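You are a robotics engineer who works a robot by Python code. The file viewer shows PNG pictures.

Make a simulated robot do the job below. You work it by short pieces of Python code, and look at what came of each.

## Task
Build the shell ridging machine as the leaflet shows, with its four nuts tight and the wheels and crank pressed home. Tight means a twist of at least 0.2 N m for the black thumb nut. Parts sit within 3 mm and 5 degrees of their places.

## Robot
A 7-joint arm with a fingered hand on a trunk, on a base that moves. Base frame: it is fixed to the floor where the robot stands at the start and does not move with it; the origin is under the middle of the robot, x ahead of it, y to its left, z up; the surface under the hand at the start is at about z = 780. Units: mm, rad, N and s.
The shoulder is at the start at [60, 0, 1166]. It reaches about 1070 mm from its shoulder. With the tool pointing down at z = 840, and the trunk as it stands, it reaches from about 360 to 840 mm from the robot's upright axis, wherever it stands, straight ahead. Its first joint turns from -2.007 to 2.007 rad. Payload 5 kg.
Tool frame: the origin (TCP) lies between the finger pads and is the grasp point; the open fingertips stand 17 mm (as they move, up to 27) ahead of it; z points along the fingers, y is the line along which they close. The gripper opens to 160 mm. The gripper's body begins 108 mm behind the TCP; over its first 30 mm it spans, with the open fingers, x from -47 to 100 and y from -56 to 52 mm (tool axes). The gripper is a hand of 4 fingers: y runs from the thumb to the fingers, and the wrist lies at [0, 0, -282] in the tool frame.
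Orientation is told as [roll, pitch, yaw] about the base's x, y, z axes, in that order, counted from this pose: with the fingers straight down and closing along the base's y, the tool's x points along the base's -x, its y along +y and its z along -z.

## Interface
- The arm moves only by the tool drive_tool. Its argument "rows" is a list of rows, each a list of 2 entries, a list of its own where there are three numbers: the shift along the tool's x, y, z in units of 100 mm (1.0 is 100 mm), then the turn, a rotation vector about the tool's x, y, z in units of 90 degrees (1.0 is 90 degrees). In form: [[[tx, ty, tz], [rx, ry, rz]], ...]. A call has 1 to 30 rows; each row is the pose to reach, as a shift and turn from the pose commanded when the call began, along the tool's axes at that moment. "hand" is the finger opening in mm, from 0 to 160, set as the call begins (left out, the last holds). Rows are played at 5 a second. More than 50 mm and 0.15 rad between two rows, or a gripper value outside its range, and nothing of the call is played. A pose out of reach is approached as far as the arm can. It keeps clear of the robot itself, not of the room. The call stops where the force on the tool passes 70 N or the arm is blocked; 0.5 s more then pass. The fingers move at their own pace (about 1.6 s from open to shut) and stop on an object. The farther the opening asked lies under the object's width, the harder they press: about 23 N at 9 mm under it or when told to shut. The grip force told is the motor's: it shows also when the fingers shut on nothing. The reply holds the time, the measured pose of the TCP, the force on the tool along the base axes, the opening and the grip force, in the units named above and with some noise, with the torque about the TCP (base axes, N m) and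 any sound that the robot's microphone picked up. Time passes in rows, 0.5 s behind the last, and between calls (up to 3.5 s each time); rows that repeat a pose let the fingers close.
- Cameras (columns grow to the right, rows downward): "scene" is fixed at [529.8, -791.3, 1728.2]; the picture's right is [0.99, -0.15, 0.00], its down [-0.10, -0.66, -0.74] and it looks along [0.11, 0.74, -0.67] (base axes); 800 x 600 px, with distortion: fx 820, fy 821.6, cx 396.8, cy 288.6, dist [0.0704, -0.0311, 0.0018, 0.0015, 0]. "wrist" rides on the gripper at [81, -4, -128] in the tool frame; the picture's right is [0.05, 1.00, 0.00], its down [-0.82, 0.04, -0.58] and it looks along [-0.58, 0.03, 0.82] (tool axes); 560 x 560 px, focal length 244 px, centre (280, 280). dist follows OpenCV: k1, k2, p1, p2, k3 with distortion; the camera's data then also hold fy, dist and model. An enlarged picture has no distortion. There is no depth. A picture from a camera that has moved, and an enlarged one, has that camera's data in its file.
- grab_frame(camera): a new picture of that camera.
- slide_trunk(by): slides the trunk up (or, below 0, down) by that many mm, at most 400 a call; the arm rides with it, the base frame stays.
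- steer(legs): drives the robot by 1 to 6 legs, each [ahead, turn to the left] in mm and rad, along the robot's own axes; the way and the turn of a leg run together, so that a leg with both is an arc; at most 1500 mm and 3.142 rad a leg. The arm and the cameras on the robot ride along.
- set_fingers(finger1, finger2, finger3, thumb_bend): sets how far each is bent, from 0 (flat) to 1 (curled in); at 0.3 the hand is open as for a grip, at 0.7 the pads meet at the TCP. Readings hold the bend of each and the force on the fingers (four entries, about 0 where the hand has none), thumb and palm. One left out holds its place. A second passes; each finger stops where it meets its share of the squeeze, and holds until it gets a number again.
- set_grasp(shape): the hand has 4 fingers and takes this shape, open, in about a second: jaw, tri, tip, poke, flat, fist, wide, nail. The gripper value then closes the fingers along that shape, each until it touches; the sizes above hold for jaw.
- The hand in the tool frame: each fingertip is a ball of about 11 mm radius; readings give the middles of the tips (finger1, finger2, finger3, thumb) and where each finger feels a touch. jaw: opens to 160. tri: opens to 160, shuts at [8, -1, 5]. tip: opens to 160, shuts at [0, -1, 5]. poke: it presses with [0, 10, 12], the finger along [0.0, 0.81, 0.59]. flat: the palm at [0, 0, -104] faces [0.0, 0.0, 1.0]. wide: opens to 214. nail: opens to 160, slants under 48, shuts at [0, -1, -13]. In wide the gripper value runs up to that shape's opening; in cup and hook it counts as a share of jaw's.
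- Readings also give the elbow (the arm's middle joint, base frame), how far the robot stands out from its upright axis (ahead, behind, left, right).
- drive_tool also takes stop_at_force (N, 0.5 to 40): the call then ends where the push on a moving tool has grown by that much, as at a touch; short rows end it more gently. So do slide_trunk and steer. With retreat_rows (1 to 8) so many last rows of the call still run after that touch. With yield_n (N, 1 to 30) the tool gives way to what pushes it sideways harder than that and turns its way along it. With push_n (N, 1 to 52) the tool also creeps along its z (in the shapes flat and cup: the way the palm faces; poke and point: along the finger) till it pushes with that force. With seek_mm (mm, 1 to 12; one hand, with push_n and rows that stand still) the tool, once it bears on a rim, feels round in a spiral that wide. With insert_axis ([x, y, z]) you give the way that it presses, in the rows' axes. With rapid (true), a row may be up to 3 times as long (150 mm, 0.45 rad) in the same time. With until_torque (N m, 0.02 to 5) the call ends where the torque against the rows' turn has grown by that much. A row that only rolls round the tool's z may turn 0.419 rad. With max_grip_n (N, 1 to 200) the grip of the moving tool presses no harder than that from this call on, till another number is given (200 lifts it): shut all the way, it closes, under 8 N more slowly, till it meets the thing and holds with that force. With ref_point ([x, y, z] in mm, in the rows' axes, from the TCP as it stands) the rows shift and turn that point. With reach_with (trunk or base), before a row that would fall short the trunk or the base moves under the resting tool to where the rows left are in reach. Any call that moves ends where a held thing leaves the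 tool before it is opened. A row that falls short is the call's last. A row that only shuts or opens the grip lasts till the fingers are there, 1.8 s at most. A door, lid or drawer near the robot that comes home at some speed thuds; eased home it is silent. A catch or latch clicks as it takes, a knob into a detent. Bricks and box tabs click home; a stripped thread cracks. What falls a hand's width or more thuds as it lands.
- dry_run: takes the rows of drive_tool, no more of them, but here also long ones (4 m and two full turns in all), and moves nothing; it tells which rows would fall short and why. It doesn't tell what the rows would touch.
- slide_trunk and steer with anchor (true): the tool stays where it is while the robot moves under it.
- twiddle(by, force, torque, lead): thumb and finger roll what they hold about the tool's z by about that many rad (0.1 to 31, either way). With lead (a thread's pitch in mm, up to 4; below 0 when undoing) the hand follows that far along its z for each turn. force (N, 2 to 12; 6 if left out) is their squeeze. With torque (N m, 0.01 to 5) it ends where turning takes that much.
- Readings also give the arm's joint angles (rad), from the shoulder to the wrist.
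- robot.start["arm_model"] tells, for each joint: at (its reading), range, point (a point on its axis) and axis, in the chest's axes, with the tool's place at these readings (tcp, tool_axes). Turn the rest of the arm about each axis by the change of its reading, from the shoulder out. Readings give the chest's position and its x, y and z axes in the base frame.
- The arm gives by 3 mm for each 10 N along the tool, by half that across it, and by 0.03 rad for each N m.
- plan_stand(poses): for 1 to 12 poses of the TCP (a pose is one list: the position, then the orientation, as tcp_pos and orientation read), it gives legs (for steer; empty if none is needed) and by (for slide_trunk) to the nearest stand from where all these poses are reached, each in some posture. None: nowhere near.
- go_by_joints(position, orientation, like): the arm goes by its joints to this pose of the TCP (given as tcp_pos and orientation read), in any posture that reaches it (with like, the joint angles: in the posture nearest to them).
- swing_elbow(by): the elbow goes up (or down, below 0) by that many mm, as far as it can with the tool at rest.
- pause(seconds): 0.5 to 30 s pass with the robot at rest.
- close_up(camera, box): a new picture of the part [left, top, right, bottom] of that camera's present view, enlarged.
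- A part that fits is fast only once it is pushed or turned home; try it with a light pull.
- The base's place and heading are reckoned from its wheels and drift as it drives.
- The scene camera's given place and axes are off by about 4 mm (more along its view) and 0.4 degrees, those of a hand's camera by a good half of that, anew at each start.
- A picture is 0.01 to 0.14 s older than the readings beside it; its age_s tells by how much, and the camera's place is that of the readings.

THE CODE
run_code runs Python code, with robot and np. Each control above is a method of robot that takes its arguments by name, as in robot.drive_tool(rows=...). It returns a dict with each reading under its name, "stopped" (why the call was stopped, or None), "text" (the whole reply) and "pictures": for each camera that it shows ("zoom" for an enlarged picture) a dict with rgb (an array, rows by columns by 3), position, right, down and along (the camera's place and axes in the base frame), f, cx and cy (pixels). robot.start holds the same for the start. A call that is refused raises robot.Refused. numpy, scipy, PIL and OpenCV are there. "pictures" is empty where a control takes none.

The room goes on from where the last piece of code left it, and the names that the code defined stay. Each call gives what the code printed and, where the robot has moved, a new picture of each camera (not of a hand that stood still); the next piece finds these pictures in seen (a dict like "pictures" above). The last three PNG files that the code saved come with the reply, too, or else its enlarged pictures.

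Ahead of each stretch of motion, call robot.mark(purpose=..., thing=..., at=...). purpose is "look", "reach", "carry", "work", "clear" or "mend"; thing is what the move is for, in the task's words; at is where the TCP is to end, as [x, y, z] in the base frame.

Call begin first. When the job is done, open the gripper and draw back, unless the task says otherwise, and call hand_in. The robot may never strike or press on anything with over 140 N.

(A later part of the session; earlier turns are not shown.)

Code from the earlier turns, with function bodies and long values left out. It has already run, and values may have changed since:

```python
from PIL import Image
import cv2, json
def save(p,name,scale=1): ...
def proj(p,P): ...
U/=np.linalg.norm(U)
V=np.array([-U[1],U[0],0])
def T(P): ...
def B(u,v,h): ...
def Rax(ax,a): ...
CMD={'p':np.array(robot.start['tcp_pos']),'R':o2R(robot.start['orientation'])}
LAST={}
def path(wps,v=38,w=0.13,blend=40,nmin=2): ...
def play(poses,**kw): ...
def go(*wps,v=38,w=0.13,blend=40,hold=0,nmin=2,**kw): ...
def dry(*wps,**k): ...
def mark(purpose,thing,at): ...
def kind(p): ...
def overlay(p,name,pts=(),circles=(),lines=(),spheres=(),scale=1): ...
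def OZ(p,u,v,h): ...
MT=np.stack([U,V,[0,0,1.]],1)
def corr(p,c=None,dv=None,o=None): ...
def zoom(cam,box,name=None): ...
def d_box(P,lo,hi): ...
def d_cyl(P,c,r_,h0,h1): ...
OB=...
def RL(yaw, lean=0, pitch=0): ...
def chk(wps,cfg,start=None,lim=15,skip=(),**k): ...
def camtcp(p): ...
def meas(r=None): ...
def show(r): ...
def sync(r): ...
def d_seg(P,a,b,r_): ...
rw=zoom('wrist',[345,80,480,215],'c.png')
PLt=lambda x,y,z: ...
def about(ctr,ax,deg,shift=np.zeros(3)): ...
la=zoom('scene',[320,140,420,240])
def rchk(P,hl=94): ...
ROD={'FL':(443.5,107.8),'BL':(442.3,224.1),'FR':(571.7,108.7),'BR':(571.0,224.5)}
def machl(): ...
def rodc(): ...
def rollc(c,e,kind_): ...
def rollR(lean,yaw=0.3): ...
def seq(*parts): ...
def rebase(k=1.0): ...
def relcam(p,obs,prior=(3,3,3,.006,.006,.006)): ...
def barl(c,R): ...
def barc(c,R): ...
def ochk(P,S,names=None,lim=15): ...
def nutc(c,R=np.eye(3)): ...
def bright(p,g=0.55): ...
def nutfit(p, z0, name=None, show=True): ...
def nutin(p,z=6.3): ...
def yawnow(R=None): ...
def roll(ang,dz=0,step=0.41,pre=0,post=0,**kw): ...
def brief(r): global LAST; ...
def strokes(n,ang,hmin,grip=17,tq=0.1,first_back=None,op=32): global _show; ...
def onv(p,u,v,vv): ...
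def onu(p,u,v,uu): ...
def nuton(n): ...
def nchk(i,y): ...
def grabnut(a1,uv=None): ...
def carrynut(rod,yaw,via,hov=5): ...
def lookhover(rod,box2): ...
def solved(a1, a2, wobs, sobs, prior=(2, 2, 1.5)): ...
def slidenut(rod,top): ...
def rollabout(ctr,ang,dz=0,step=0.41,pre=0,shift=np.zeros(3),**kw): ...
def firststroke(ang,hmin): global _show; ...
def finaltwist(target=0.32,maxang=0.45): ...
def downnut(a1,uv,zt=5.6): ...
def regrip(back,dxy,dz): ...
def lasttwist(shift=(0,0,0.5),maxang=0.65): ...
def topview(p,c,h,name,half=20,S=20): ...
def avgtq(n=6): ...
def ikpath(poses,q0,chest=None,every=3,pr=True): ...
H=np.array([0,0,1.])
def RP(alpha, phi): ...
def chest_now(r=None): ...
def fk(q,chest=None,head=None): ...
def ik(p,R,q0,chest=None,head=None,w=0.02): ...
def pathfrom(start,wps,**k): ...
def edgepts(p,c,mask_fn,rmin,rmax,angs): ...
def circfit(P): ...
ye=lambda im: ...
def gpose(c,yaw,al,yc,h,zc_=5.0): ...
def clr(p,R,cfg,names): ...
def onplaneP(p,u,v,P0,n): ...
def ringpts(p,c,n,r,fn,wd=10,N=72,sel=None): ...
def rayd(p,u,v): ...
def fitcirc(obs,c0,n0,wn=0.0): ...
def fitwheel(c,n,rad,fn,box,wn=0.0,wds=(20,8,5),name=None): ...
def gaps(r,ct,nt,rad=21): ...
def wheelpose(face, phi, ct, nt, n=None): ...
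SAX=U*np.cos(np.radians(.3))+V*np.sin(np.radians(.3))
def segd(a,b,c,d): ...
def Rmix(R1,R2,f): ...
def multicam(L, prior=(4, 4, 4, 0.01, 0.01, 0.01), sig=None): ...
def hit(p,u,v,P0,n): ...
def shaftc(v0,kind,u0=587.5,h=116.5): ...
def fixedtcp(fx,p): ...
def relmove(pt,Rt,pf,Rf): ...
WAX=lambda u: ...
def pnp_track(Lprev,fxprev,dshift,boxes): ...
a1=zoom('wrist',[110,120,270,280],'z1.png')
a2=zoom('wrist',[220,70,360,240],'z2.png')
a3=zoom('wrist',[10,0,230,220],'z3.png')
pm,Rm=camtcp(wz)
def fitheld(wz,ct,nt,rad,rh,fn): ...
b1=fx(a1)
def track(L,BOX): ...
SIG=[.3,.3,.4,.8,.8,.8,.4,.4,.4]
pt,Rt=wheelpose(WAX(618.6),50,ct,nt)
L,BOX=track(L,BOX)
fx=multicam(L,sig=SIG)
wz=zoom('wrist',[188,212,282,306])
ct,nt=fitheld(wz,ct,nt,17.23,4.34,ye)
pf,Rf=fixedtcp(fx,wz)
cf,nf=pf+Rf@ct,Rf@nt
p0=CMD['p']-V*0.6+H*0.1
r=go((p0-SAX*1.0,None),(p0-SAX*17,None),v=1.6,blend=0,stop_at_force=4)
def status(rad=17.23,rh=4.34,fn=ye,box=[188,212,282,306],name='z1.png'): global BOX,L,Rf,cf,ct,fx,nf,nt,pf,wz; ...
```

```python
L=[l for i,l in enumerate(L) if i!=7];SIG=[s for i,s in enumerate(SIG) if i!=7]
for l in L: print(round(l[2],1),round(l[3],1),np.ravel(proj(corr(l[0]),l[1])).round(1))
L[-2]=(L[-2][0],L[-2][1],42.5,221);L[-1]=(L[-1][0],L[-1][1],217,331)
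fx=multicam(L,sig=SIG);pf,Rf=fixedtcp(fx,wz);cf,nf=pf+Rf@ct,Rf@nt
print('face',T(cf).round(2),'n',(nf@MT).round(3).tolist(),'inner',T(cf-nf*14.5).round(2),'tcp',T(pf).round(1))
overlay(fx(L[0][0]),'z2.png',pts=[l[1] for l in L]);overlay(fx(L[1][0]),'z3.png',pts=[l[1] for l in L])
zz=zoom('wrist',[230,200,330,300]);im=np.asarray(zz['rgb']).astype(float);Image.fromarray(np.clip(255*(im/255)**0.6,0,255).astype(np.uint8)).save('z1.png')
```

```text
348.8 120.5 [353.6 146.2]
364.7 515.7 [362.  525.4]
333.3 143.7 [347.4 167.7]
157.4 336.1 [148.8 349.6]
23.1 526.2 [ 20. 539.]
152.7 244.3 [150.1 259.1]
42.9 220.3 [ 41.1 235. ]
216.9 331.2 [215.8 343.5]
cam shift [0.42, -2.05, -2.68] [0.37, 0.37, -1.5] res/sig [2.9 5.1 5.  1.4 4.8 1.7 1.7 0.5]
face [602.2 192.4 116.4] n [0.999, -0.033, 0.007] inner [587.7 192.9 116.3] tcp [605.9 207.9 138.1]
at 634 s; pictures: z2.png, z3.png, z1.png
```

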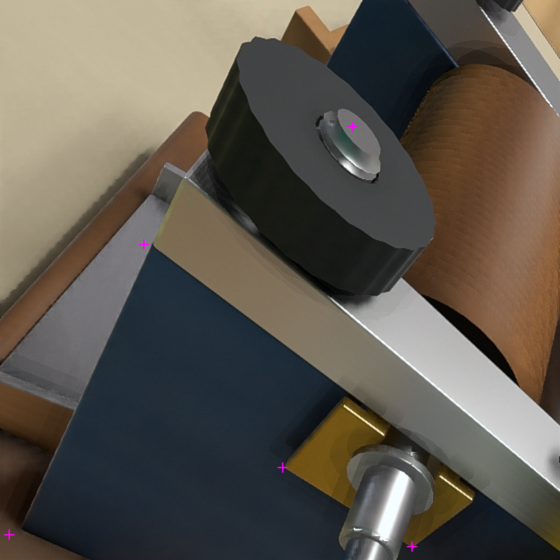

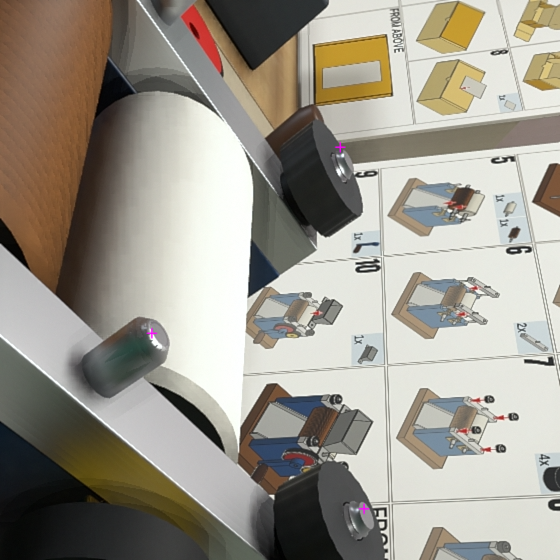

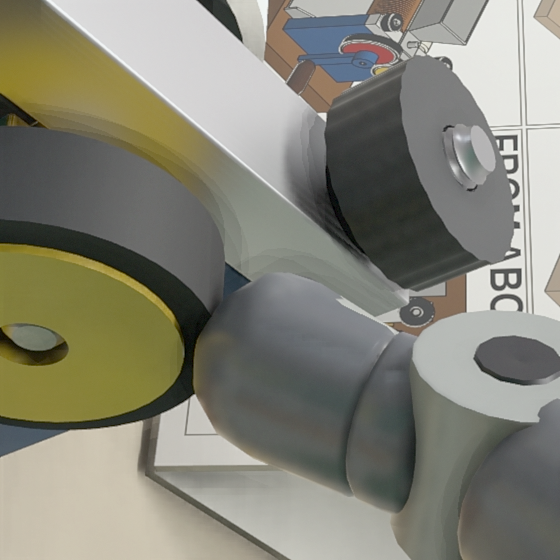

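```python
for i,(u,v) in enumerate([(357.5,130),(367,516),(345,162),(157,336),(23,528),(153,244)]): L[i]=(L[i][0],L[i][1],u,v)
fx=multicam(L,sig=SIG);pf,Rf=fixedtcp(fx,wz);cf,nf=pf+Rf@ct,Rf@nt
print('face',T(cf).round(2),'n',(nf@MT).round(3).tolist(),'inner',T(cf-nf*14.5).round(2),'tcp',T(pf).round(1))
print(clr(pf,Rf,(125,3,125,-58),['plateR','barR','onBR','tipB']))
for nm,q in dict(f2nail=[6,-2,14],thnail=[8,-65,18.5]).items(): print(nm,T(pf+Rf@np.array(q)).round(1))
```

```text
cam shift [2.22, 0.44, -2.06] [0.08, 0.41, -0.01] res/sig [0.3 1.4 1.3 0.8 1.7 0.  0.5 0.8]
face [601.7 192.3 116.6] n [1.0, -0.007, 0.006] inner [587.2 192.4 116.5] tcp [605.1 208.  138.3]
{'plateR': (8.7, 'thumb'), 'barR': (11.5, 'f2'), 'onBR': (9.6, 'f2'), 'tipB': (10.8, 'thumb')}
f2nail [589.9 207.3 136. ]
thnail [585.6 166.6  87.9]
at 634 s; pictures: none, as the robot has not moved
```

```python
r=go((CMD['p']-SAX*3.6+V*0.9,None),v=1.0,hold=2,max_grip_n=200);print(r['fingertips'],r.get('touch'));print([l for l in r['text'].split('\n') if 'sound' in l or 'hear' in l or 'click' in l])
status()
```

```text
t 635.8 stop: None | T [601.2 209.8 140. ] meas-cmd [0.3 0.4 1.2] [-0.03, -0.45, -0.25] | F(uvz) [4.2 0.2 1.7] [-0.0, -0.05, 0.04] | w 173.0 4.0 [0.0, 5.3, 0.0, 0.0, 3.1, 0.0]
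   q [1.433, 1.499, 0.62, 1.189, -0.229, 1.693, -2.246] elbow [ 703.2 -127.5  495.1] chest [ 335.6 -287.6  500.1]
   > mean force: [3.23, -2.78, 1.29]
   > touch: [-, [0.5, -6.2, 2.6], -, [-0.1, -47.7, 5.5]]
   > joints allow a turn about the tool's z of: [6.283, -1.047]
   > heard: snap
[[30.5, 125.6, -15.7], [-0.2, 3.0, 0.8], [-30.2, 126.4, -16.1], [0.2, -57.2, 4.6]] [None, [0.5, -6.2, 2.6], None, [-0.1, -47.7, 5.5]]
['heard: snap']
cam shift [2.65, -0.5, -1.95] [-0.22, 0.49, 0.03] res/sig [0.1 1.  0.7 1.3 1.5 0.3 0.7 0.7]
held [-0.19, -26.7, 3.38] [-0.446, -0.016, -0.895] 0.052
face [600.4 192.9 116.9] n [1.0, -0.003, -0.005] inner [585.9 192.9 117. ] tcp [603.1 209.  138.3]
at 636 s; pictures: scene, wrist, z1.png
```

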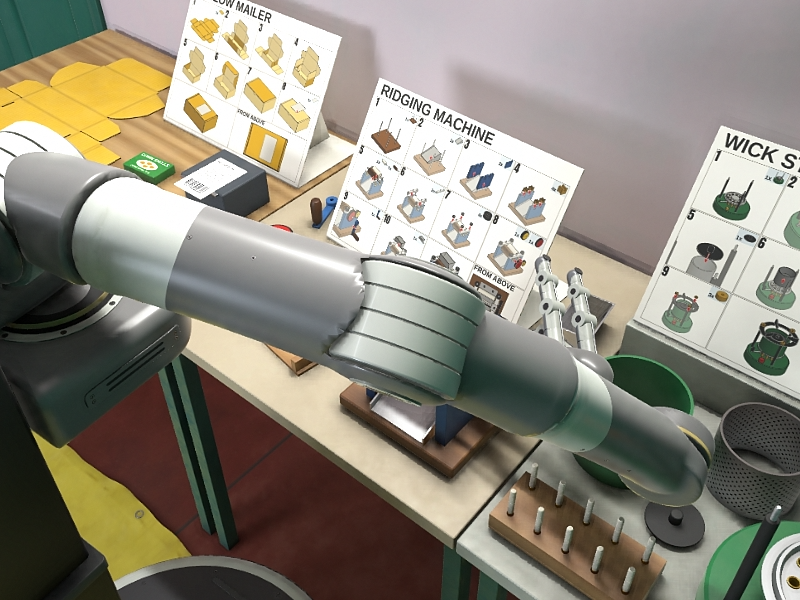

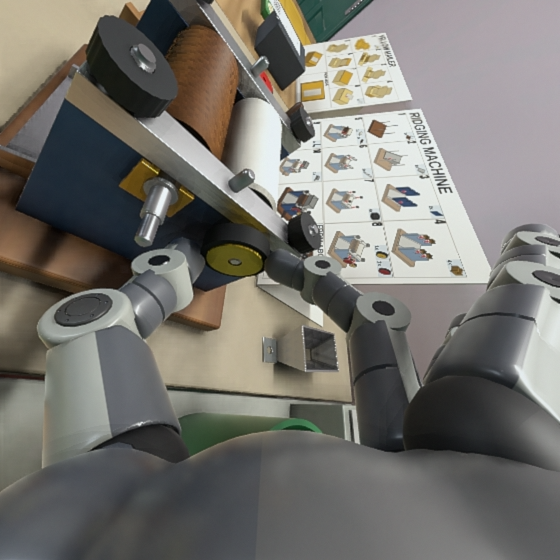

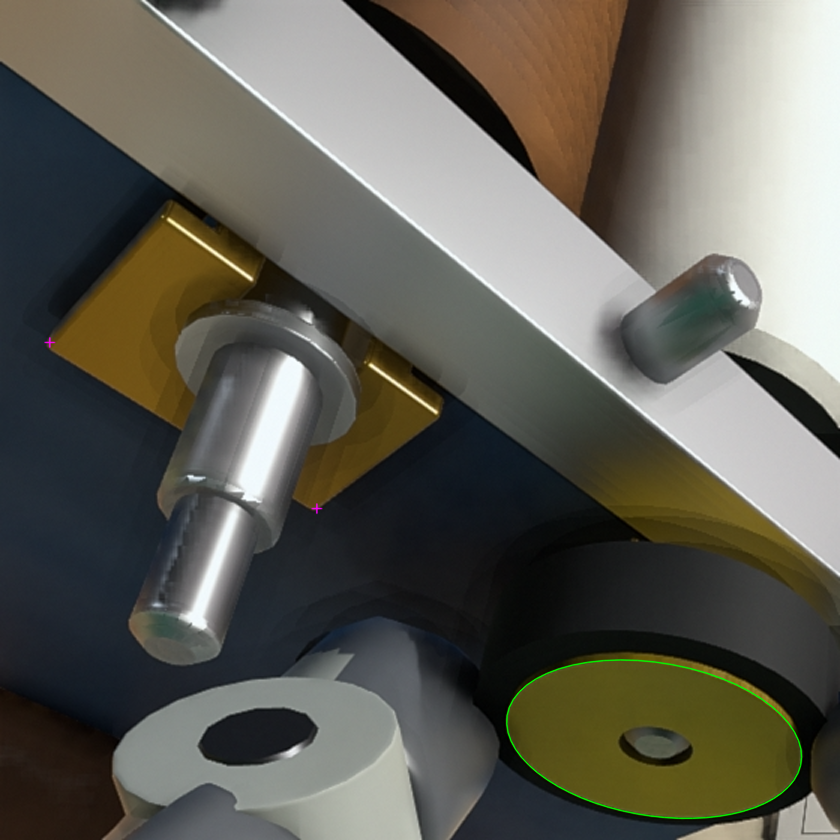

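```python
r=go((CMD['p']+SAX*6.5-V*0.4,None),v=1.6,hold=1,stop_at_force=9);print(r['fingertips'],r.get('touch'))
zz=zoom('wrist',[188,200,292,304],'z1.png')
```

```text
t 637.6 stop: None | T [606.3 207.5 139.7] meas-cmd [-1.1 -1.5  0.9] [-0.22, -0.09, -0.26] | F(uvz) [-0.8  0.4  0.2] [-0.05, 0.02, 0.01] | w 172.3 1.6 [0.1, 2.0, 0.1, 0.0, 1.5, 0.0]
   q [1.429, 1.51, 0.618, 1.161, -0.239, 1.719, -2.253] elbow [ 708.  -124.9  489.7] chest [ 335.2 -287.6  500.1]
   > touch: [-, [3.2, -5.8, 5.8], -, [1.2, -46.5, 7.6]]
   > joints allow a turn about the tool's z of: [6.283, -1.047]
[[30.5, 125.6, -15.7], [0.0, 2.1, 2.6], [-30.2, 126.4, -16.1], [0.2, -57.2, 4.6]] [None, [3.2, -5.8, 5.8], None, [1.2, -46.5, 7.6]]
at 638 s; pictures: scene, wrist, z1.png
```

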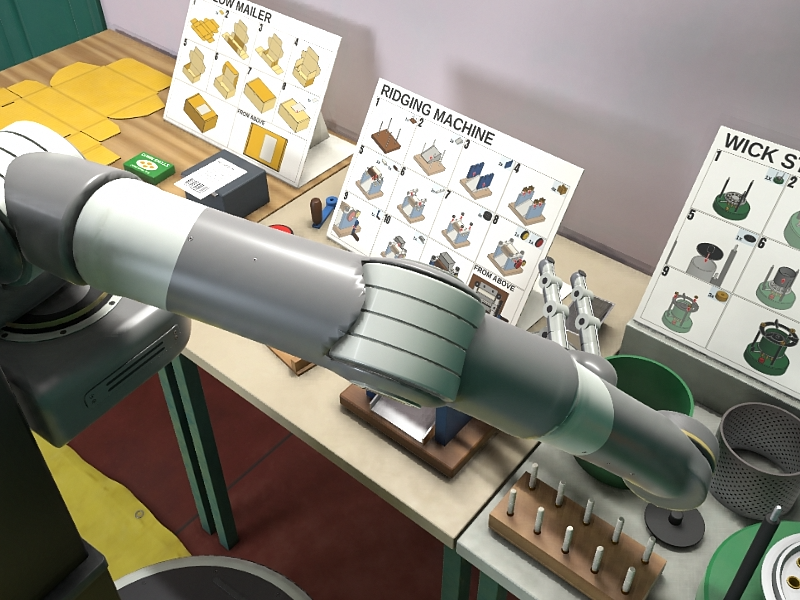

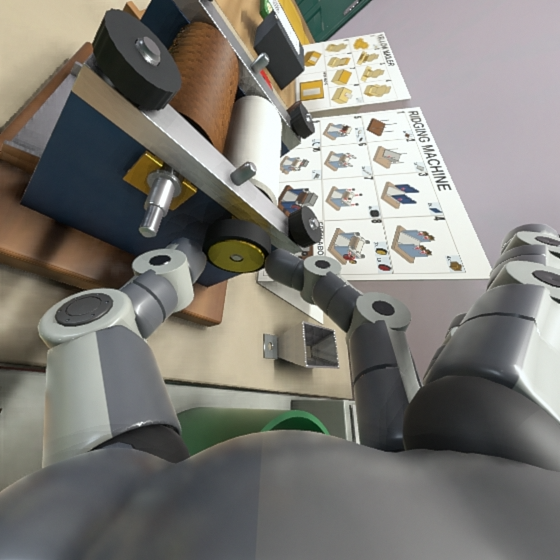

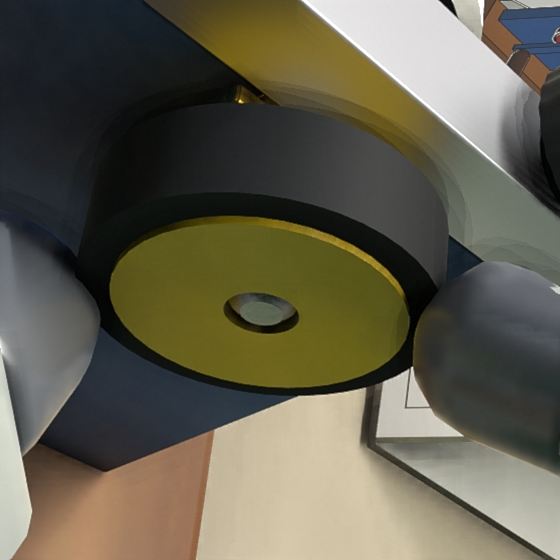

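```python
mark('clear','yellow wheel',CMD['p']+SAX*20+H*90)
r=robot.set_fingers(finger2=0.648,thumb_bend=0.40);show(r);print(r['fingertips'])
OB['yellow']=lambda P:d_seg(P,(586,193.6,116.9),(601.5,193.7,116.9),21);OB.pop('tipW')
zl=zoom('scene',[100,130,360,325],'z1.png')
```

```text
t 638.5 stop: None | T [606.6 207.5 139.8] meas-cmd [-0.8 -1.5  1. ] [-0.19, -0.15, -0.22] | F(uvz) [-0.5  0.7 -0.2] [0.0, -0.01, -0.01] | w 190.2 0.1 [0.0, 0.0, 0.0, 0.0, 0.1, 0.0]
   q [1.429, 1.51, 0.618, 1.161, -0.241, 1.721, -2.253] elbow [ 708.  -124.9  489.7] chest [ 335.2 -287.6  500.1]
   > mean force: [-0.01, 0.23, 0.33]
[[30.5, 125.6, -15.7], [-0.3, 21.4, 5.7], [-30.2, 126.4, -16.1], [0.1, -75.8, 4.1]]
at 639 s; pictures: scene, wrist, z1.png
```

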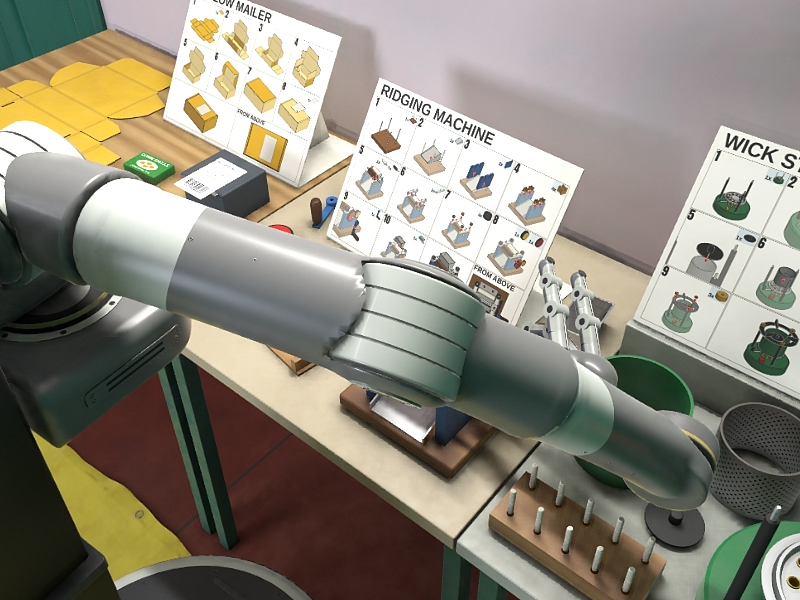

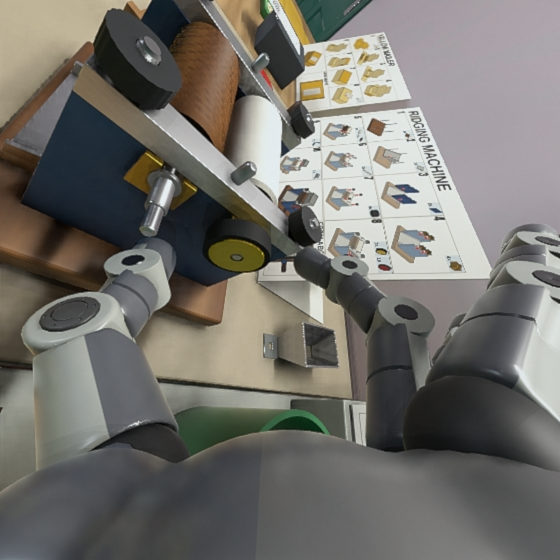

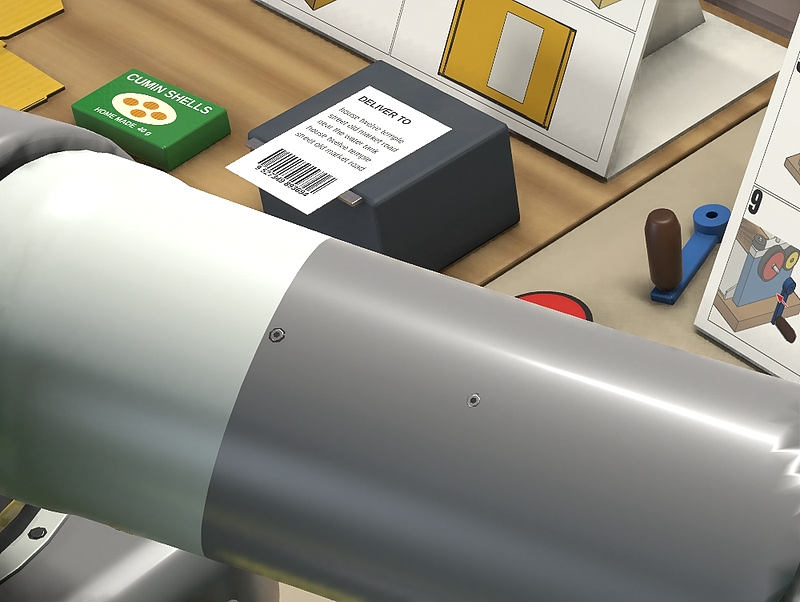

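```python
sc=seen['scene']|{'ep':2}
print('disp foot',OZ(sc,226,225,0).round(),OZ(zl,519,219,0).round(),OZ(sc,184,198,0).round())
for h in (50,60,70): print(h,OZ(zl,374,210,h).round(),OZ(zl,505,125,h).round(),OZ(zl,245,142,h).round(),OZ(zl,225,167,h).round(),OZ(zl,306,216,h).round())
im=np.asarray(rw['rgb']);print(im.shape,rw.get('ep'),kind(rw));save(rw,'z1.png');save(la,'z2.png')
```

```text
disp foot [-65. 254.  -0.] [-59. 360.   0.] [-194.  259.    0.]
50 [-77. 265.  50.] [-84. 379.  50.] [-196.  261.   50.] [-183.  236.   50.] [-104.  235.   50.]
60 [-65. 257.  60.] [-72. 370.  60.] [-182.  253.   60.] [-170.  228.   60.] [-92. 227.  60.]
70 [-53. 249.  70.] [-60. 360.  70.] [-169.  245.   70.] [-157.  220.   70.] [-80. 219.  70.]
(560, 560, 3) 2 w
at 639 s; pictures: z1.png, z2.png
```

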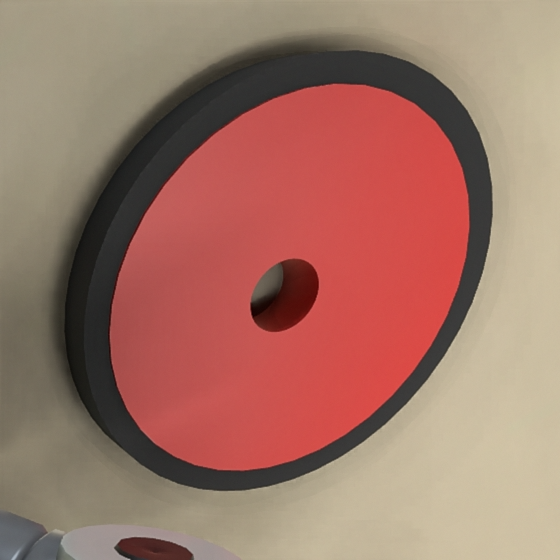

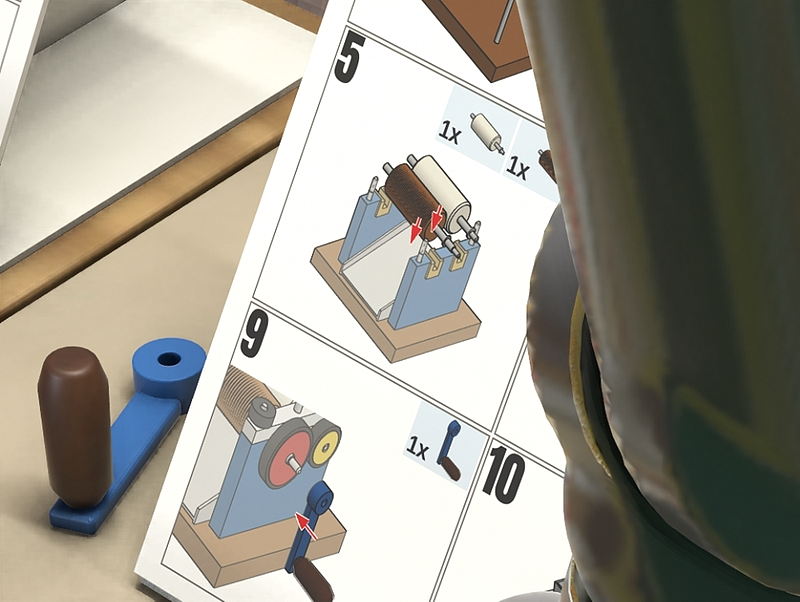

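```python
OB['disp']=lambda P:np.minimum(d_box(P,(-196,252,0),(-58,372,62)),d_box(P,(-175,225,55),(-88,260,63)))
OB['handle']=lambda P:d_cyl(P,(60,370),10,0,61)
RW=np.array([42.4,283.4])
def gpose2(c,yaw,al,lean,yc,hc,zc_=5.8):
    # pinch centre (tool [0,yc,zc_]) above c at height hc
    R0_=RL(yaw,0,al);ax=np.cross(R0_[:,1],H);R=Rax(ax/np.linalg.norm(ax),np.radians(lean))@R0_
    return B(c[0],c[1],hc)-R@np.array([0,yc,zc_]),R
pr,Rr=gpose2(RW,45,28,2.0,-26.5,15.0);print(T(pr),(Rr@np.array([0,17,7.3]))[2]-(Rr@np.array([0,-69,4.2]))[2])
cfgR=(125,21.4,125,-75.8)
print({k:v for k,v in clr(pr,Rr,cfgR,list(OB)).items() if v[0]<30})
R0_=CMD['R']
wps=[(CMD['p']+SAX*32+H*6,None),(B(625,205,265),Rmix(R0_,Rr,0.22)),(B(330,215,275),Rmix(R0_,Rr,0.72)),(pr+H*140+U*30-V*25,Rr),(pr+H*35,Rr)]
m=chk(wps,cfgR,lim=25,blend=50)
ps=path(wps,v=44,w=0.14,blend=50);print(len(ps));dry(*wps)
Q=ikpath(ps,np.array(LAST['joint angles']),chest_now(),every=3)
```

```text
[ 25.7 262.9  21. ] 0.2658865687854943
{'table': (2.1, 'thumb'), 'red': (4.9, 'thumb'), 'foot': (28.7, 'thumb'), 'disp': (27.6, 'f3')}
clear: {'pot': (19.2, 'block', [609.0, 209.0, 139.0]), 'plateR': (12.9, 'thumb', [609.0, 209.0, 139.0]), 'rodBR': (17.7, 'f2', [609.0, 209.0, 139.0]), 'barR': (17.2, 'f2', [609.0, 209.0, 139.0]), 'onBR': (8.0, 'f2', [609.0, 209.0, 139.0]), 'tipB': (15.2, 'thumb', [635.0, 209.0, 161.0]), 'yellow': (15.9, 'thumb', [609.0, 209.0, 139.0]), 'wick': (19.1, 'thumb', [627.0, 209.0, 143.0]), 'srod': (19.3, 'wrist', [635.0, 208.0, 166.0])}
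23
25 every row is in reach

[620. 209. 141.] [ 1.4  1.5  0.6  1.1 -0.3  1.8 -2.3] e0.0 elb [ 698. -123.  486.] wr [872. 116. 225.]
[629. 206. 224.] [ 1.4  1.3  0.7  1.2 -0.4  1.8 -2.4] e0.0 elb [ 695. -131.  562.] wr [878. 138. 338.]
[550. 208. 268.] [ 1.5  1.1  0.8  1.6 -0.3  1.5 -2.5] e0.0 elb [ 673. -148.  649.] wr [778. 161. 426.]
[430. 212. 272.] [ 1.5  0.9  1.   1.9 -0.3  1.  -2.5] e0.0 elb [ 640. -145.  709.] wr [625. 171. 471.]
[311. 217. 265.] [ 1.3  0.8  1.1  2.2 -0.3  0.6 -2.3] e0.0 elb [ 588. -106.  755.] wr [466. 166. 495.]
[193. 226. 218.] [ 0.8  0.7  0.8  2.3 -0.2  0.1 -2.1] e0.0 elb [493. -12. 771.] wr [322. 161. 460.]
[ 78. 237. 167.] [ 0.1  0.7  0.5  2.2  0.  -0.2 -2. ] e0.0 elb [322.  47. 768.] wr [181. 153. 415.]
[ 29. 260.  68.] [-0.1  1.   0.3  2.   0.1 -0.3 -2. ] e0.0 elb [257. 103. 684.] wr [129. 173. 317.]
[ 26. 263.  56.] [-0.1  1.   0.3  2.   0.1 -0.3 -2. ] e0.0 elb [253. 108. 672.] wr [125. 175. 305.]
at 639 s; pictures: scene, wrist
```

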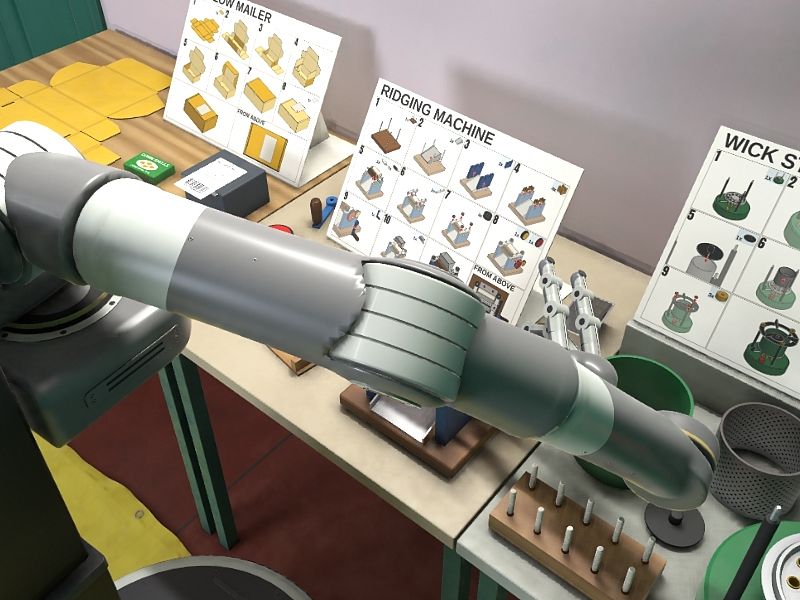

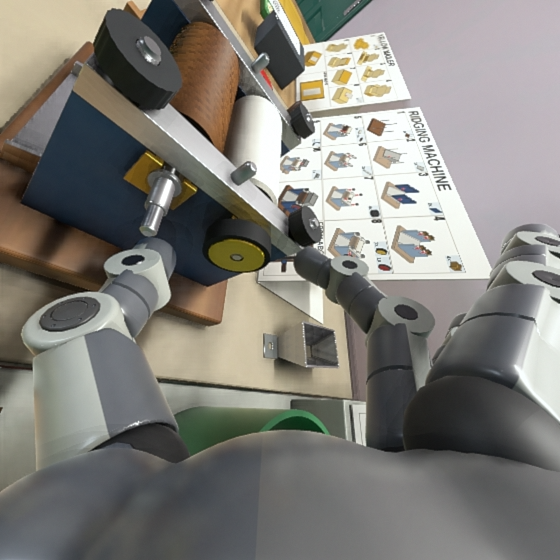

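```python
wps[0]=(CMD['p']+SAX*34+H*3,None)
m=chk(wps,cfgR,lim=25,blend=25)
mark('reach','red wheel',pr)
ps=path(wps,v=42,w=0.14,blend=25)
r=play(ps,max_grip_n=13);print(r['fingertips'])
zs=zoom('scene',[252,215,302,265],'z1.png');zw=zoom('wrist',[160,140,310,290],'z2.png')
```

```text
clear: {'pot': (18.6, 'palm', [622.0, 209.0, 140.0]), 'plateR': (12.9, 'thumb', [609.0, 209.0, 139.0]), 'rodBR': (17.7, 'f2', [609.0, 209.0, 139.0]), 'barR': (17.1, 'f2', [609.0, 209.0, 139.0]), 'onBR': (8.0, 'f2', [609.0, 209.0, 139.0]), 'tipB': (15.7, 'thumb', [609.0, 209.0, 139.0]), 'yellow': (16.0, 'thumb', [609.0, 209.0, 139.0]), 'wick': (16.7, 'thumb', [627.0, 209.0, 141.0]), 'srod': (15.7, 'wrist', [639.0, 209.0, 160.0])}
t 643.6 stop: None | T [ 25.8 263.   55.7] meas-cmd [ 0.   0.1 -0.4] [-0.17, -0.05, -0.2] | F(uvz) [0.  0.  0.9] [-0.0, 0.01, 0.0] | w 190.6 0.1 [0.1, 0.1, 0.1, 0.0, 0.0, 0.0]
   q [-0.065, 1.023, 0.34, 1.976, 0.178, -0.286, -2.115] elbow [272.1 114.5 664.7] chest [ 334.7 -287.6  499.2]
   > joints allow a turn about the tool's z of: [5.411, -3.491]
[[30.5, 125.6, -15.7], [0.0, 21.9, 7.1], [-30.2, 126.4, -16.1], [0.1, -75.8, 4.1]]
at 644 s; pictures: scene, wrist, z1.png, z2.png
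```

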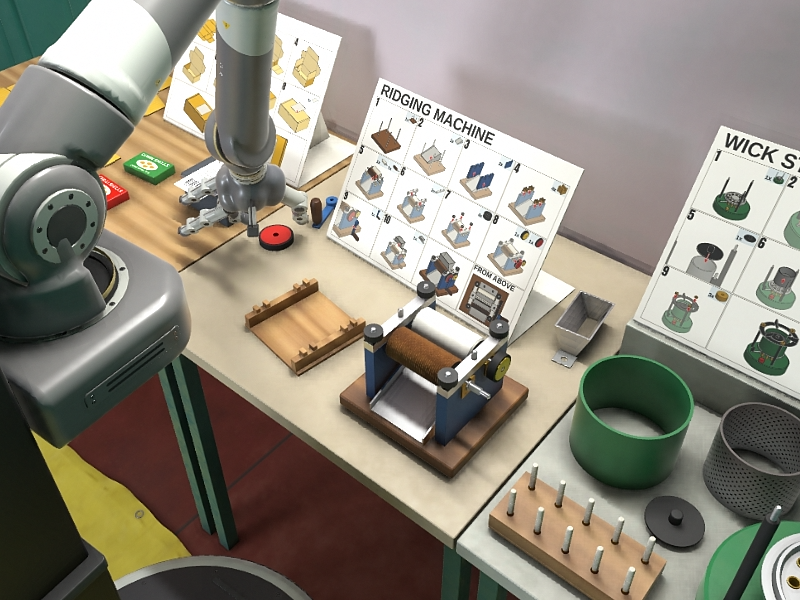

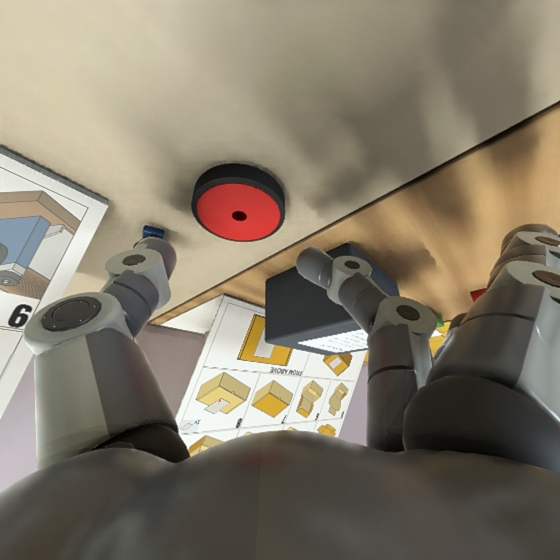

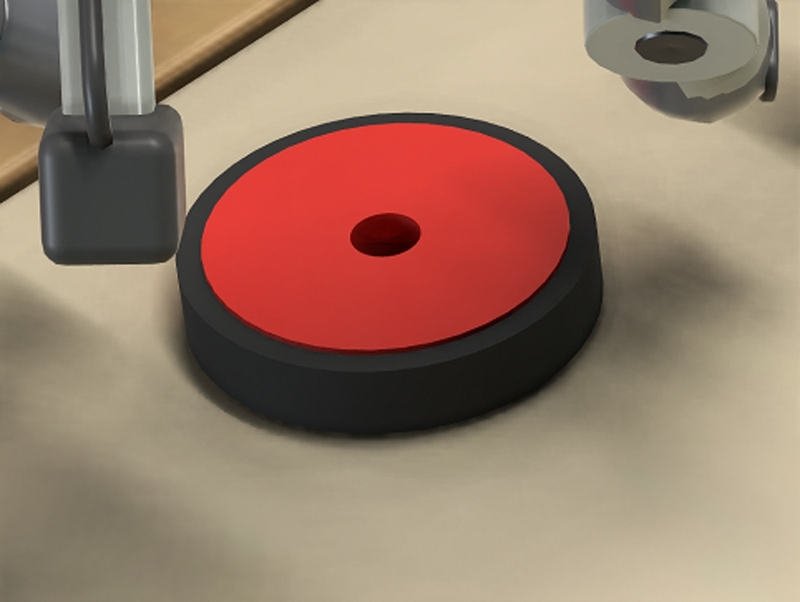

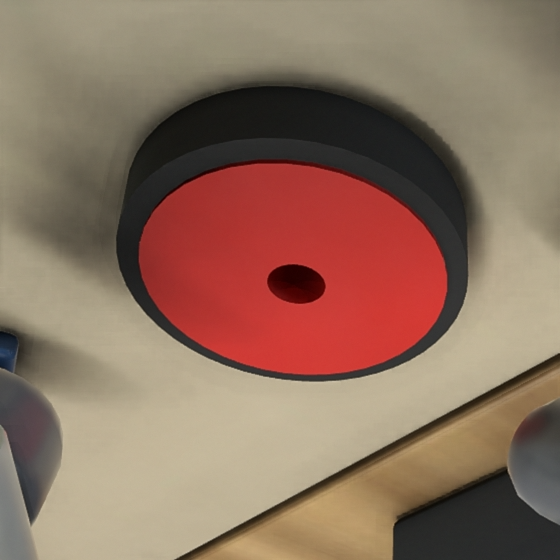

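```python
re_=lambda im:im[...,0]-im[...,1]
c=B(*OZ(zs,385,235,14)[:2],14);rr=28
for wd in (25,8,5):
    E=ringpts(zs,c,H,rr,re_,wd);cc,rr,e=circfit(np.array([OZ(zs,u,v,14)[:2] for u,v in E]));c=B(*cc,14)
print('disc',cc,rr,e);RD=rr
gr=lambda im:im.sum(2)
E=ringpts(zs,c,H,5.3,re_,8);print('hole',circfit(np.array([OZ(zs,u,v,14)[:2] for u,v in E])))
E=ringpts(zs,c-H,H,rr+3.8,gr,7,sel=lambda x:x[1]<215 and x[0]>200);P=np.array([OZ(zs,u,v,13)[:2] for u,v in E]);print('tyre',np.linalg.norm(P-cc,axis=1).round(1))
cw=B(*OZ(zw,296.5,284,14)[:2],14);n=H
for wd in (15,6,4):
    E=ringpts(zw,cw,H,RD,re_,wd);cw,n,e=fitcirc([(zw,E,RD,0)],cw,H,0 if wd<10 else 50)
pm,Rm=camtcp(zw);ct,nt=(cw-pm)@Rm,n@Rm;print(T(cw).round(2),(n@MT).round(3).tolist(),e,ct.round(2),nt.round(3).tolist());gaps(LAST,ct,nt,32)
overlay(zw,'z2.png',circles=[(cw,n,RD),(cw-n,n,32),(cw-n*13.5,n,32),(cw,n,5.35)])
```

```text
disc [ 43.1 282.6] 28.116514558393924 0.22663946856729852
hole (array([ 43.1, 282.8]), np.float64(5.354277434778708), np.float64(0.03133576428839014))
tyre [32.  32.  32.1 32.1 32.1 32.1 32.2 32.1 32.2 32.2 32.2 32.2 32.3 32.2 32.2 32.3 32.2 32.2 32.3 32.1 32.2 32.2 32.1 32.1 32.1 32.1 32.  32.1 32.
 32. ]
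[ 42.5 283.2  13.8] [0.0, -0.011, 1.0] 0.08738881862039191 [ 16.8 -27.7  37.3] [-0.46, 0.044, -0.887]
f2 c 36.7 thumb c 35.0 f1 c 47.5 along 0.3 gaps 7.1 3.6
at 644 s; pictures: z2.png
```

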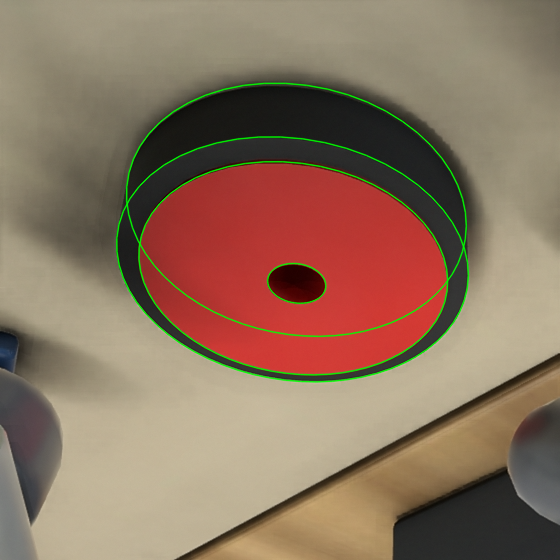

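```python
rd=lambda im:im[...,0]
c=B(43.1,282.8,14);rr=28
for wd in (6,4):
    E=ringpts(zs,c,H,rr,rd,wd);cc,rr,e=circfit(np.array([OZ(zs,u,v,14)[:2] for u,v in E]));c=B(*cc,14)
print('disc',cc,rr,e);RD=rr
for wd in (5,4):
    E=ringpts(zw,cw,H,RD,rd,wd);cw,n,e=fitcirc([(zw,E,RD,0)],cw,H,0)
ct,nt=(cw-pm)@Rm,n@Rm;print(T(cw).round(2),(n@MT).round(3).tolist(),e,ct.round(2),nt.round(3).tolist());gaps(LAST,ct,nt,32)
pt,Rt=gpose2(T(cw),45,28,1.1,-27.6,T(cw)[2]+2.6)
print(T(pt),T(pm))
r=go(relmove(pt,Rt,pm,Rm),v=7,hold=1,stop_at_force=4);print(r['fingertips'],r.get('touch'))
ct,nt,wz=fitwheel(cw,H,RD,rd,[165,190,305,330],wn=50,wds=(20,8,5),name='z2.png');gaps(r,ct,nt,32)
```

```text
disc [ 43.1 282.8] 28.011415200886173 0.04368541631820308
[ 42.7 283.   14.3] [-0.001, -0.003, 1.0] 0.021594642672367884 [ 16.9 -27.6  36.8] [-0.465, 0.039, -0.884]
f2 c 36.0 thumb c 34.8 f1 c 46.1 along 0.4 gaps 7.1 3.6
[ 25.2 261.6  22.6] [ 25.8 263.   55.7]
t 645.5 stop: None | T [ 24.9 261.1  22.9] meas-cmd [-0.3 -0.4 -0.1] [-0.09, 0.21, -0.0] | F(uvz) [ 0.5 -0.5  0. ] [0.01, 0.0, -0.01] | w 190.6 0.2 [0.0, 0.0, 0.0, 0.0, 0.0, 0.0]
   q [-0.086, 1.1, 0.323, 1.941, 0.173, -0.349, -2.101] elbow [264.5 123.7 639. ] chest [ 334.7 -287.7  499.2]
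   > joints allow a turn about the tool's z of: [4.538, -3.491]
[[30.5, 125.6, -15.7], [0.0, 21.9, 7.1], [-30.2, 126.4, -16.1], [0.1, -75.8, 4.1]] None
face [ 42.6 282.8  13.7] n [0.016, -0.016, 1.0] e 0.288 tcp [ 24.9 261.1  22.9] in tool [1.7, -28.03, 8.83] [-0.453, 0.022, -0.891]
f2 c 3.4 thumb c 3.9 f1 c 12.2 along 0.0 gaps 7.4 3.3
at 646 s; pictures: scene, wrist, z2.png
```

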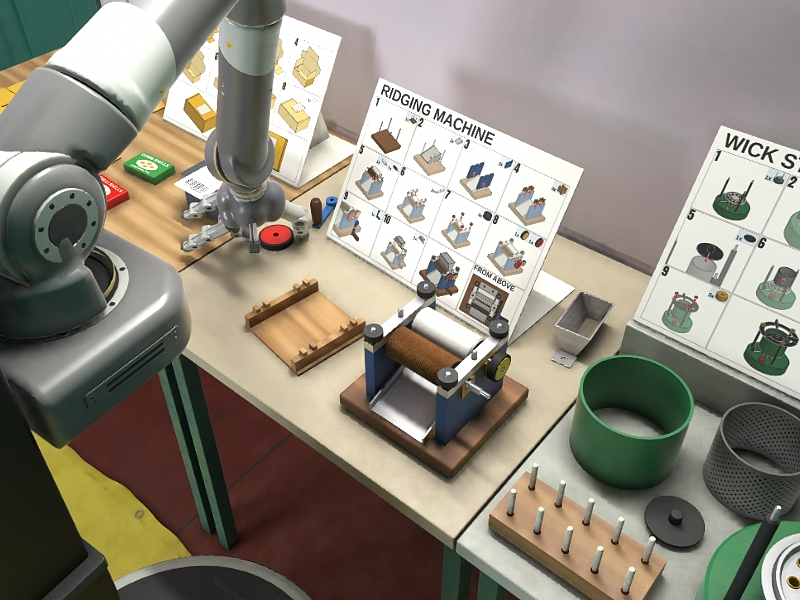

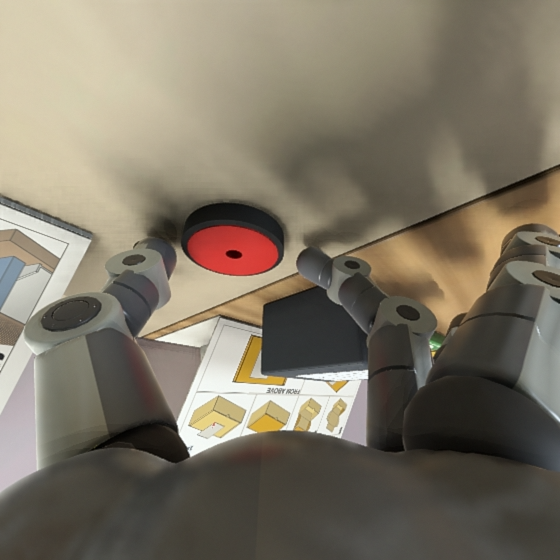

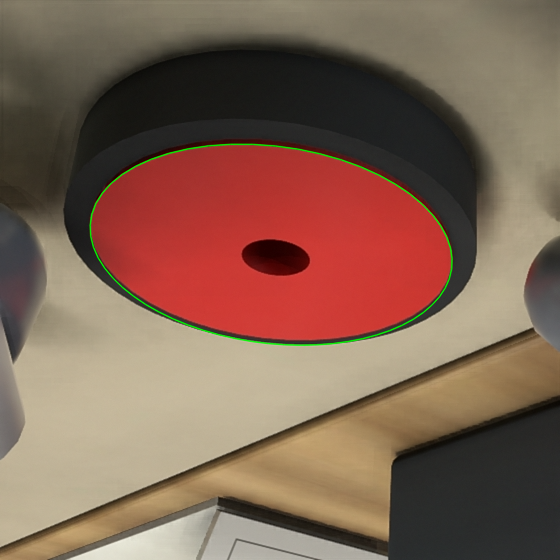

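```python
rf=lambda im:np.clip(im[...,0]-im[...,1],65,105)
ct,nt,wz=fitwheel(cw,H,RD,rf,[165,190,305,330],wn=0,wds=(20,8,5));gaps(LAST,ct,nt,32)
ft=np.array(LAST['fingertips']);g2=ft[1][1]-10.5-ct[1]-32;g4=ct[1]-32-ft[3][1]-12.5
b2=0.648+(g2-1.8)/200;b4=0.40+(g4-1.8)/200;print(b2,b4)
r=robot.set_fingers(finger2=b2,thumb_bend=b4);print(r['fingertips']);gaps(r,ct,nt,32)
ft2=(np.array(r['fingertips'])+ft)/2
d=min((ft2[1]-ct)@nt-0.3,(ft2[3]-ct)@nt-0.6);print('down',d)
r=go((CMD['p']-H*d,None),v=1.5,nmin=2);print(r['fingertips'],r.get('touch'))
ct,nt,wz=fitwheel(cw,H,RD,rf,[165,190,305,330],wn=0,wds=(20,8,5),name='z2.png');gaps(r,ct,nt,32)
```

```text
face [ 42.2 283.2  12.8] n [0.001, -0.004, 1.0] e 0.029 tcp [ 24.9 261.1  22.9] in tool [1.58, -28.11, 9.91] [-0.469, 0.024, -0.883]
f2 c 4.4 thumb c 4.7 f1 c 12.7 along -0.7 gaps 7.5 3.2
0.676530772560467 0.406969227439533
[[30.5, 125.6, -15.7], [-0.8, 17.6, 6.9], [-30.2, 126.4, -16.1], [0.1, -75.8, 4.1]]
f2 c 4.9 thumb c 4.7 f1 c 12.7 along -0.4 gaps 3.2 3.2
down 4.092839317798343
t 647.7 stop: None | T [ 25.3 262.4  19.9] meas-cmd [0.1 0.9 1. ] [-0.12, 0.23, -0.11] | F(uvz) [-0.7  0.2 -0.6] [-0.02, 0.01, -0.01] | w 190.6 0.1 [0.0, 0.0, 0.0, 0.1, 0.0, 0.1]
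   q [-0.087, 1.11, 0.321, 1.932, 0.171, -0.353, -2.1] elbow [263.4 128.6 636.1] chest [ 334.8 -287.7  499.1]
   > joints allow a turn about the tool's z of: [4.363, -3.316]
[[30.5, 125.6, -15.7], [-0.8, 17.6, 6.9], [-30.2, 126.4, -16.1], [0.1, -75.8, 4.1]] None
face [ 43.2 283.8  13.7] n [0.001, -0.003, 1.0] e 0.031 tcp [ 25.3 262.4  19.9] in tool [0.55, -27.88, 6.02] [-0.471, 0.023, -0.882]
f2 c 0.9 thumb c 0.8 f1 c 8.6 along 0.6 gaps 3.0 3.4
at 648 s; pictures: scene, wrist, z2.png
```

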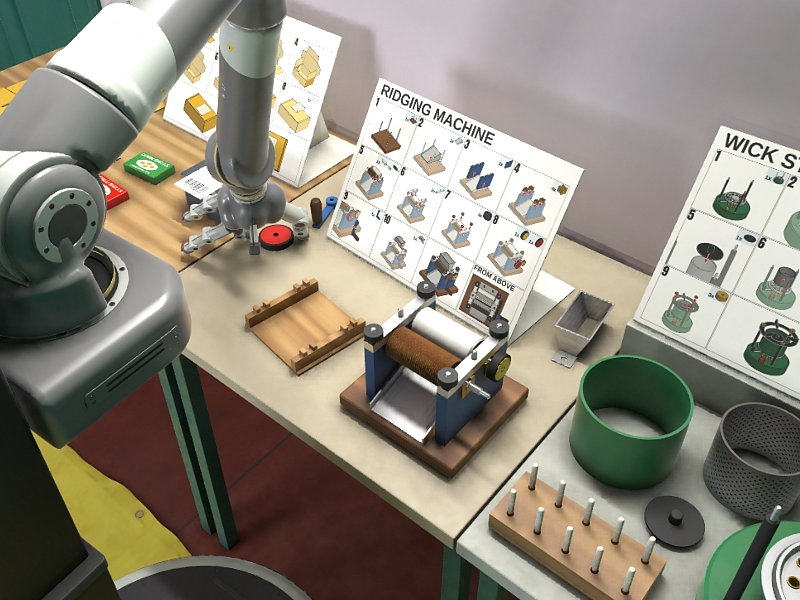

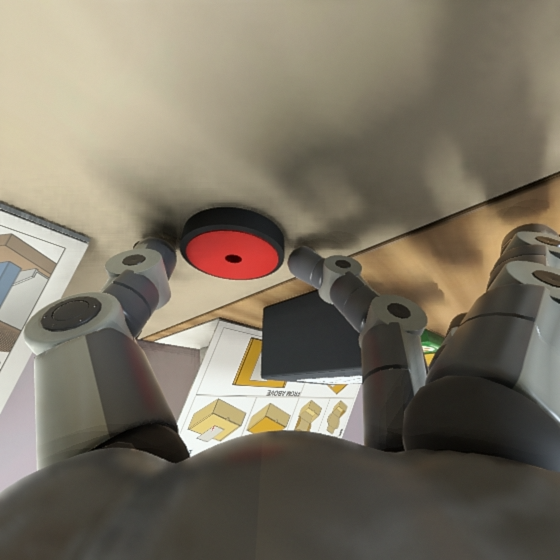

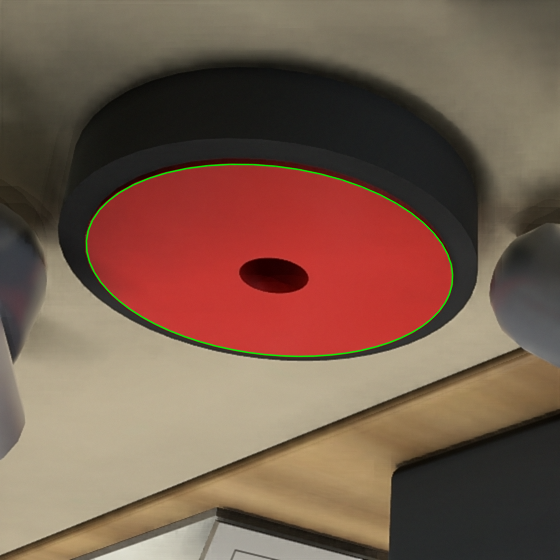

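```python
r=robot.set_fingers(finger2=0.735,thumb_bend=0.46);show(r);print(r['fingertips'],r.get('touch'))
if min(r['finger forces'][1],r['finger forces'][4])<3.0:
    r=robot.pause(seconds=0.6);show(r);print(r['fingertips'],r.get('touch'))
ct,nt,wz=fitwheel(cw,H,RD,rf,[165,190,305,330],wn=0,wds=(20,8,5),name='z1.png');gaps(r,ct,nt,32)
if min(r['finger forces'][1],r['finger forces'][4])>2.8 and abs(nt[1]-0.023)<0.05:
    mark('carry','red wheel',B(640,155,135))
    r=go((CMD['p']+H*12,None),v=4);print(r['fingertips'],r.get('touch'))
    pm,Rm=meas()
    ct,nt,wz=fitwheel(pm+Rm@ct,Rm@nt,RD,rf,[165,190,305,330],wn=0,wds=(20,8,5),name='z2.png');gaps(r,ct,nt,32)
```

```text
t 648.8 stop: None | T [ 24.9 263.5  19.9] meas-cmd [-0.2  1.9  1.1] [-0.07, 0.11, -0.05] | F(uvz) [0.5 1.  3.2] [-0.03, -0.0, 0.0] | w 177.4 9.7 [0.1, 9.7, 0.0, 0.0, 10.7, 0.0]
   q [-0.086, 1.108, 0.321, 1.934, 0.171, -0.353, -2.1] elbow [263.9 127.2 637.2] chest [ 335.  -287.9  499.2]
   > mean force: [0.29, 0.05, 0.99]
   > touch: [-, [1.2, 10.3, 8.7], -, [0.3, -53.0, 5.4]]
[[30.5, 125.6, -15.7], [0.5, 16.6, 5.8], [-30.2, 126.4, -16.1], [0.2, -63.5, 3.8]] [None, [1.2, 10.3, 8.7], None, [0.3, -53.0, 5.4]]
face [ 39.2 281.   14.2] n [-0.027, -0.029, 0.999] e 0.033 tcp [ 24.9 263.5  19.9] in tool [0.54, -22.56, 5.75] [-0.47, 0.059, -0.881]
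f2 c 2.3 thumb c -0.5 f1 c 13.6 along -0.3 gaps -3.3 -3.6
t 650.3 stop: None | T [ 24.3 263.9  31.5] meas-cmd [-0.9  2.4  0.6] [-0.05, 0.18, -0.03] | F(uvz) [ 0.  -0.7 -0.9] [0.01, 0.01, -0.01] | w 175.3 8.4 [0.0, 7.7, 0.1, 0.0, 9.1, 0.1]
   q [-0.087, 1.079, 0.321, 1.948, 0.168, -0.335, -2.096] elbow [264.  123.8 646.4] chest [ 334.7 -287.7  499.2]
   > touch: [-, [2.3, 12.5, 11.0], -, [0.8, -51.1, 4.6]]
   > joints allow a turn about the tool's z of: [4.712, -3.491]
[[30.5, 125.6, -15.7], [0.4, 18.7, 7.2], [-30.2, 126.4, -16.1], [0.1, -61.4, 4.4]] [None, [2.3, 12.5, 11.0], None, [0.8, -51.1, 4.6]]
face [ 35.9 279.1  24.7] n [-0.058, -0.061, 0.996] e 0.035 tcp [ 24.3 263.9  31.5] in tool [0.84, -19.11, 6.77] [-0.469, 0.104, -0.877]
f2 c 3.8 thumb c -2.0 f1 c 20.9 along 0.1 gaps -4.7 -2.2
at 650 s; pictures: scene, wrist, z1.png, z2.png
```

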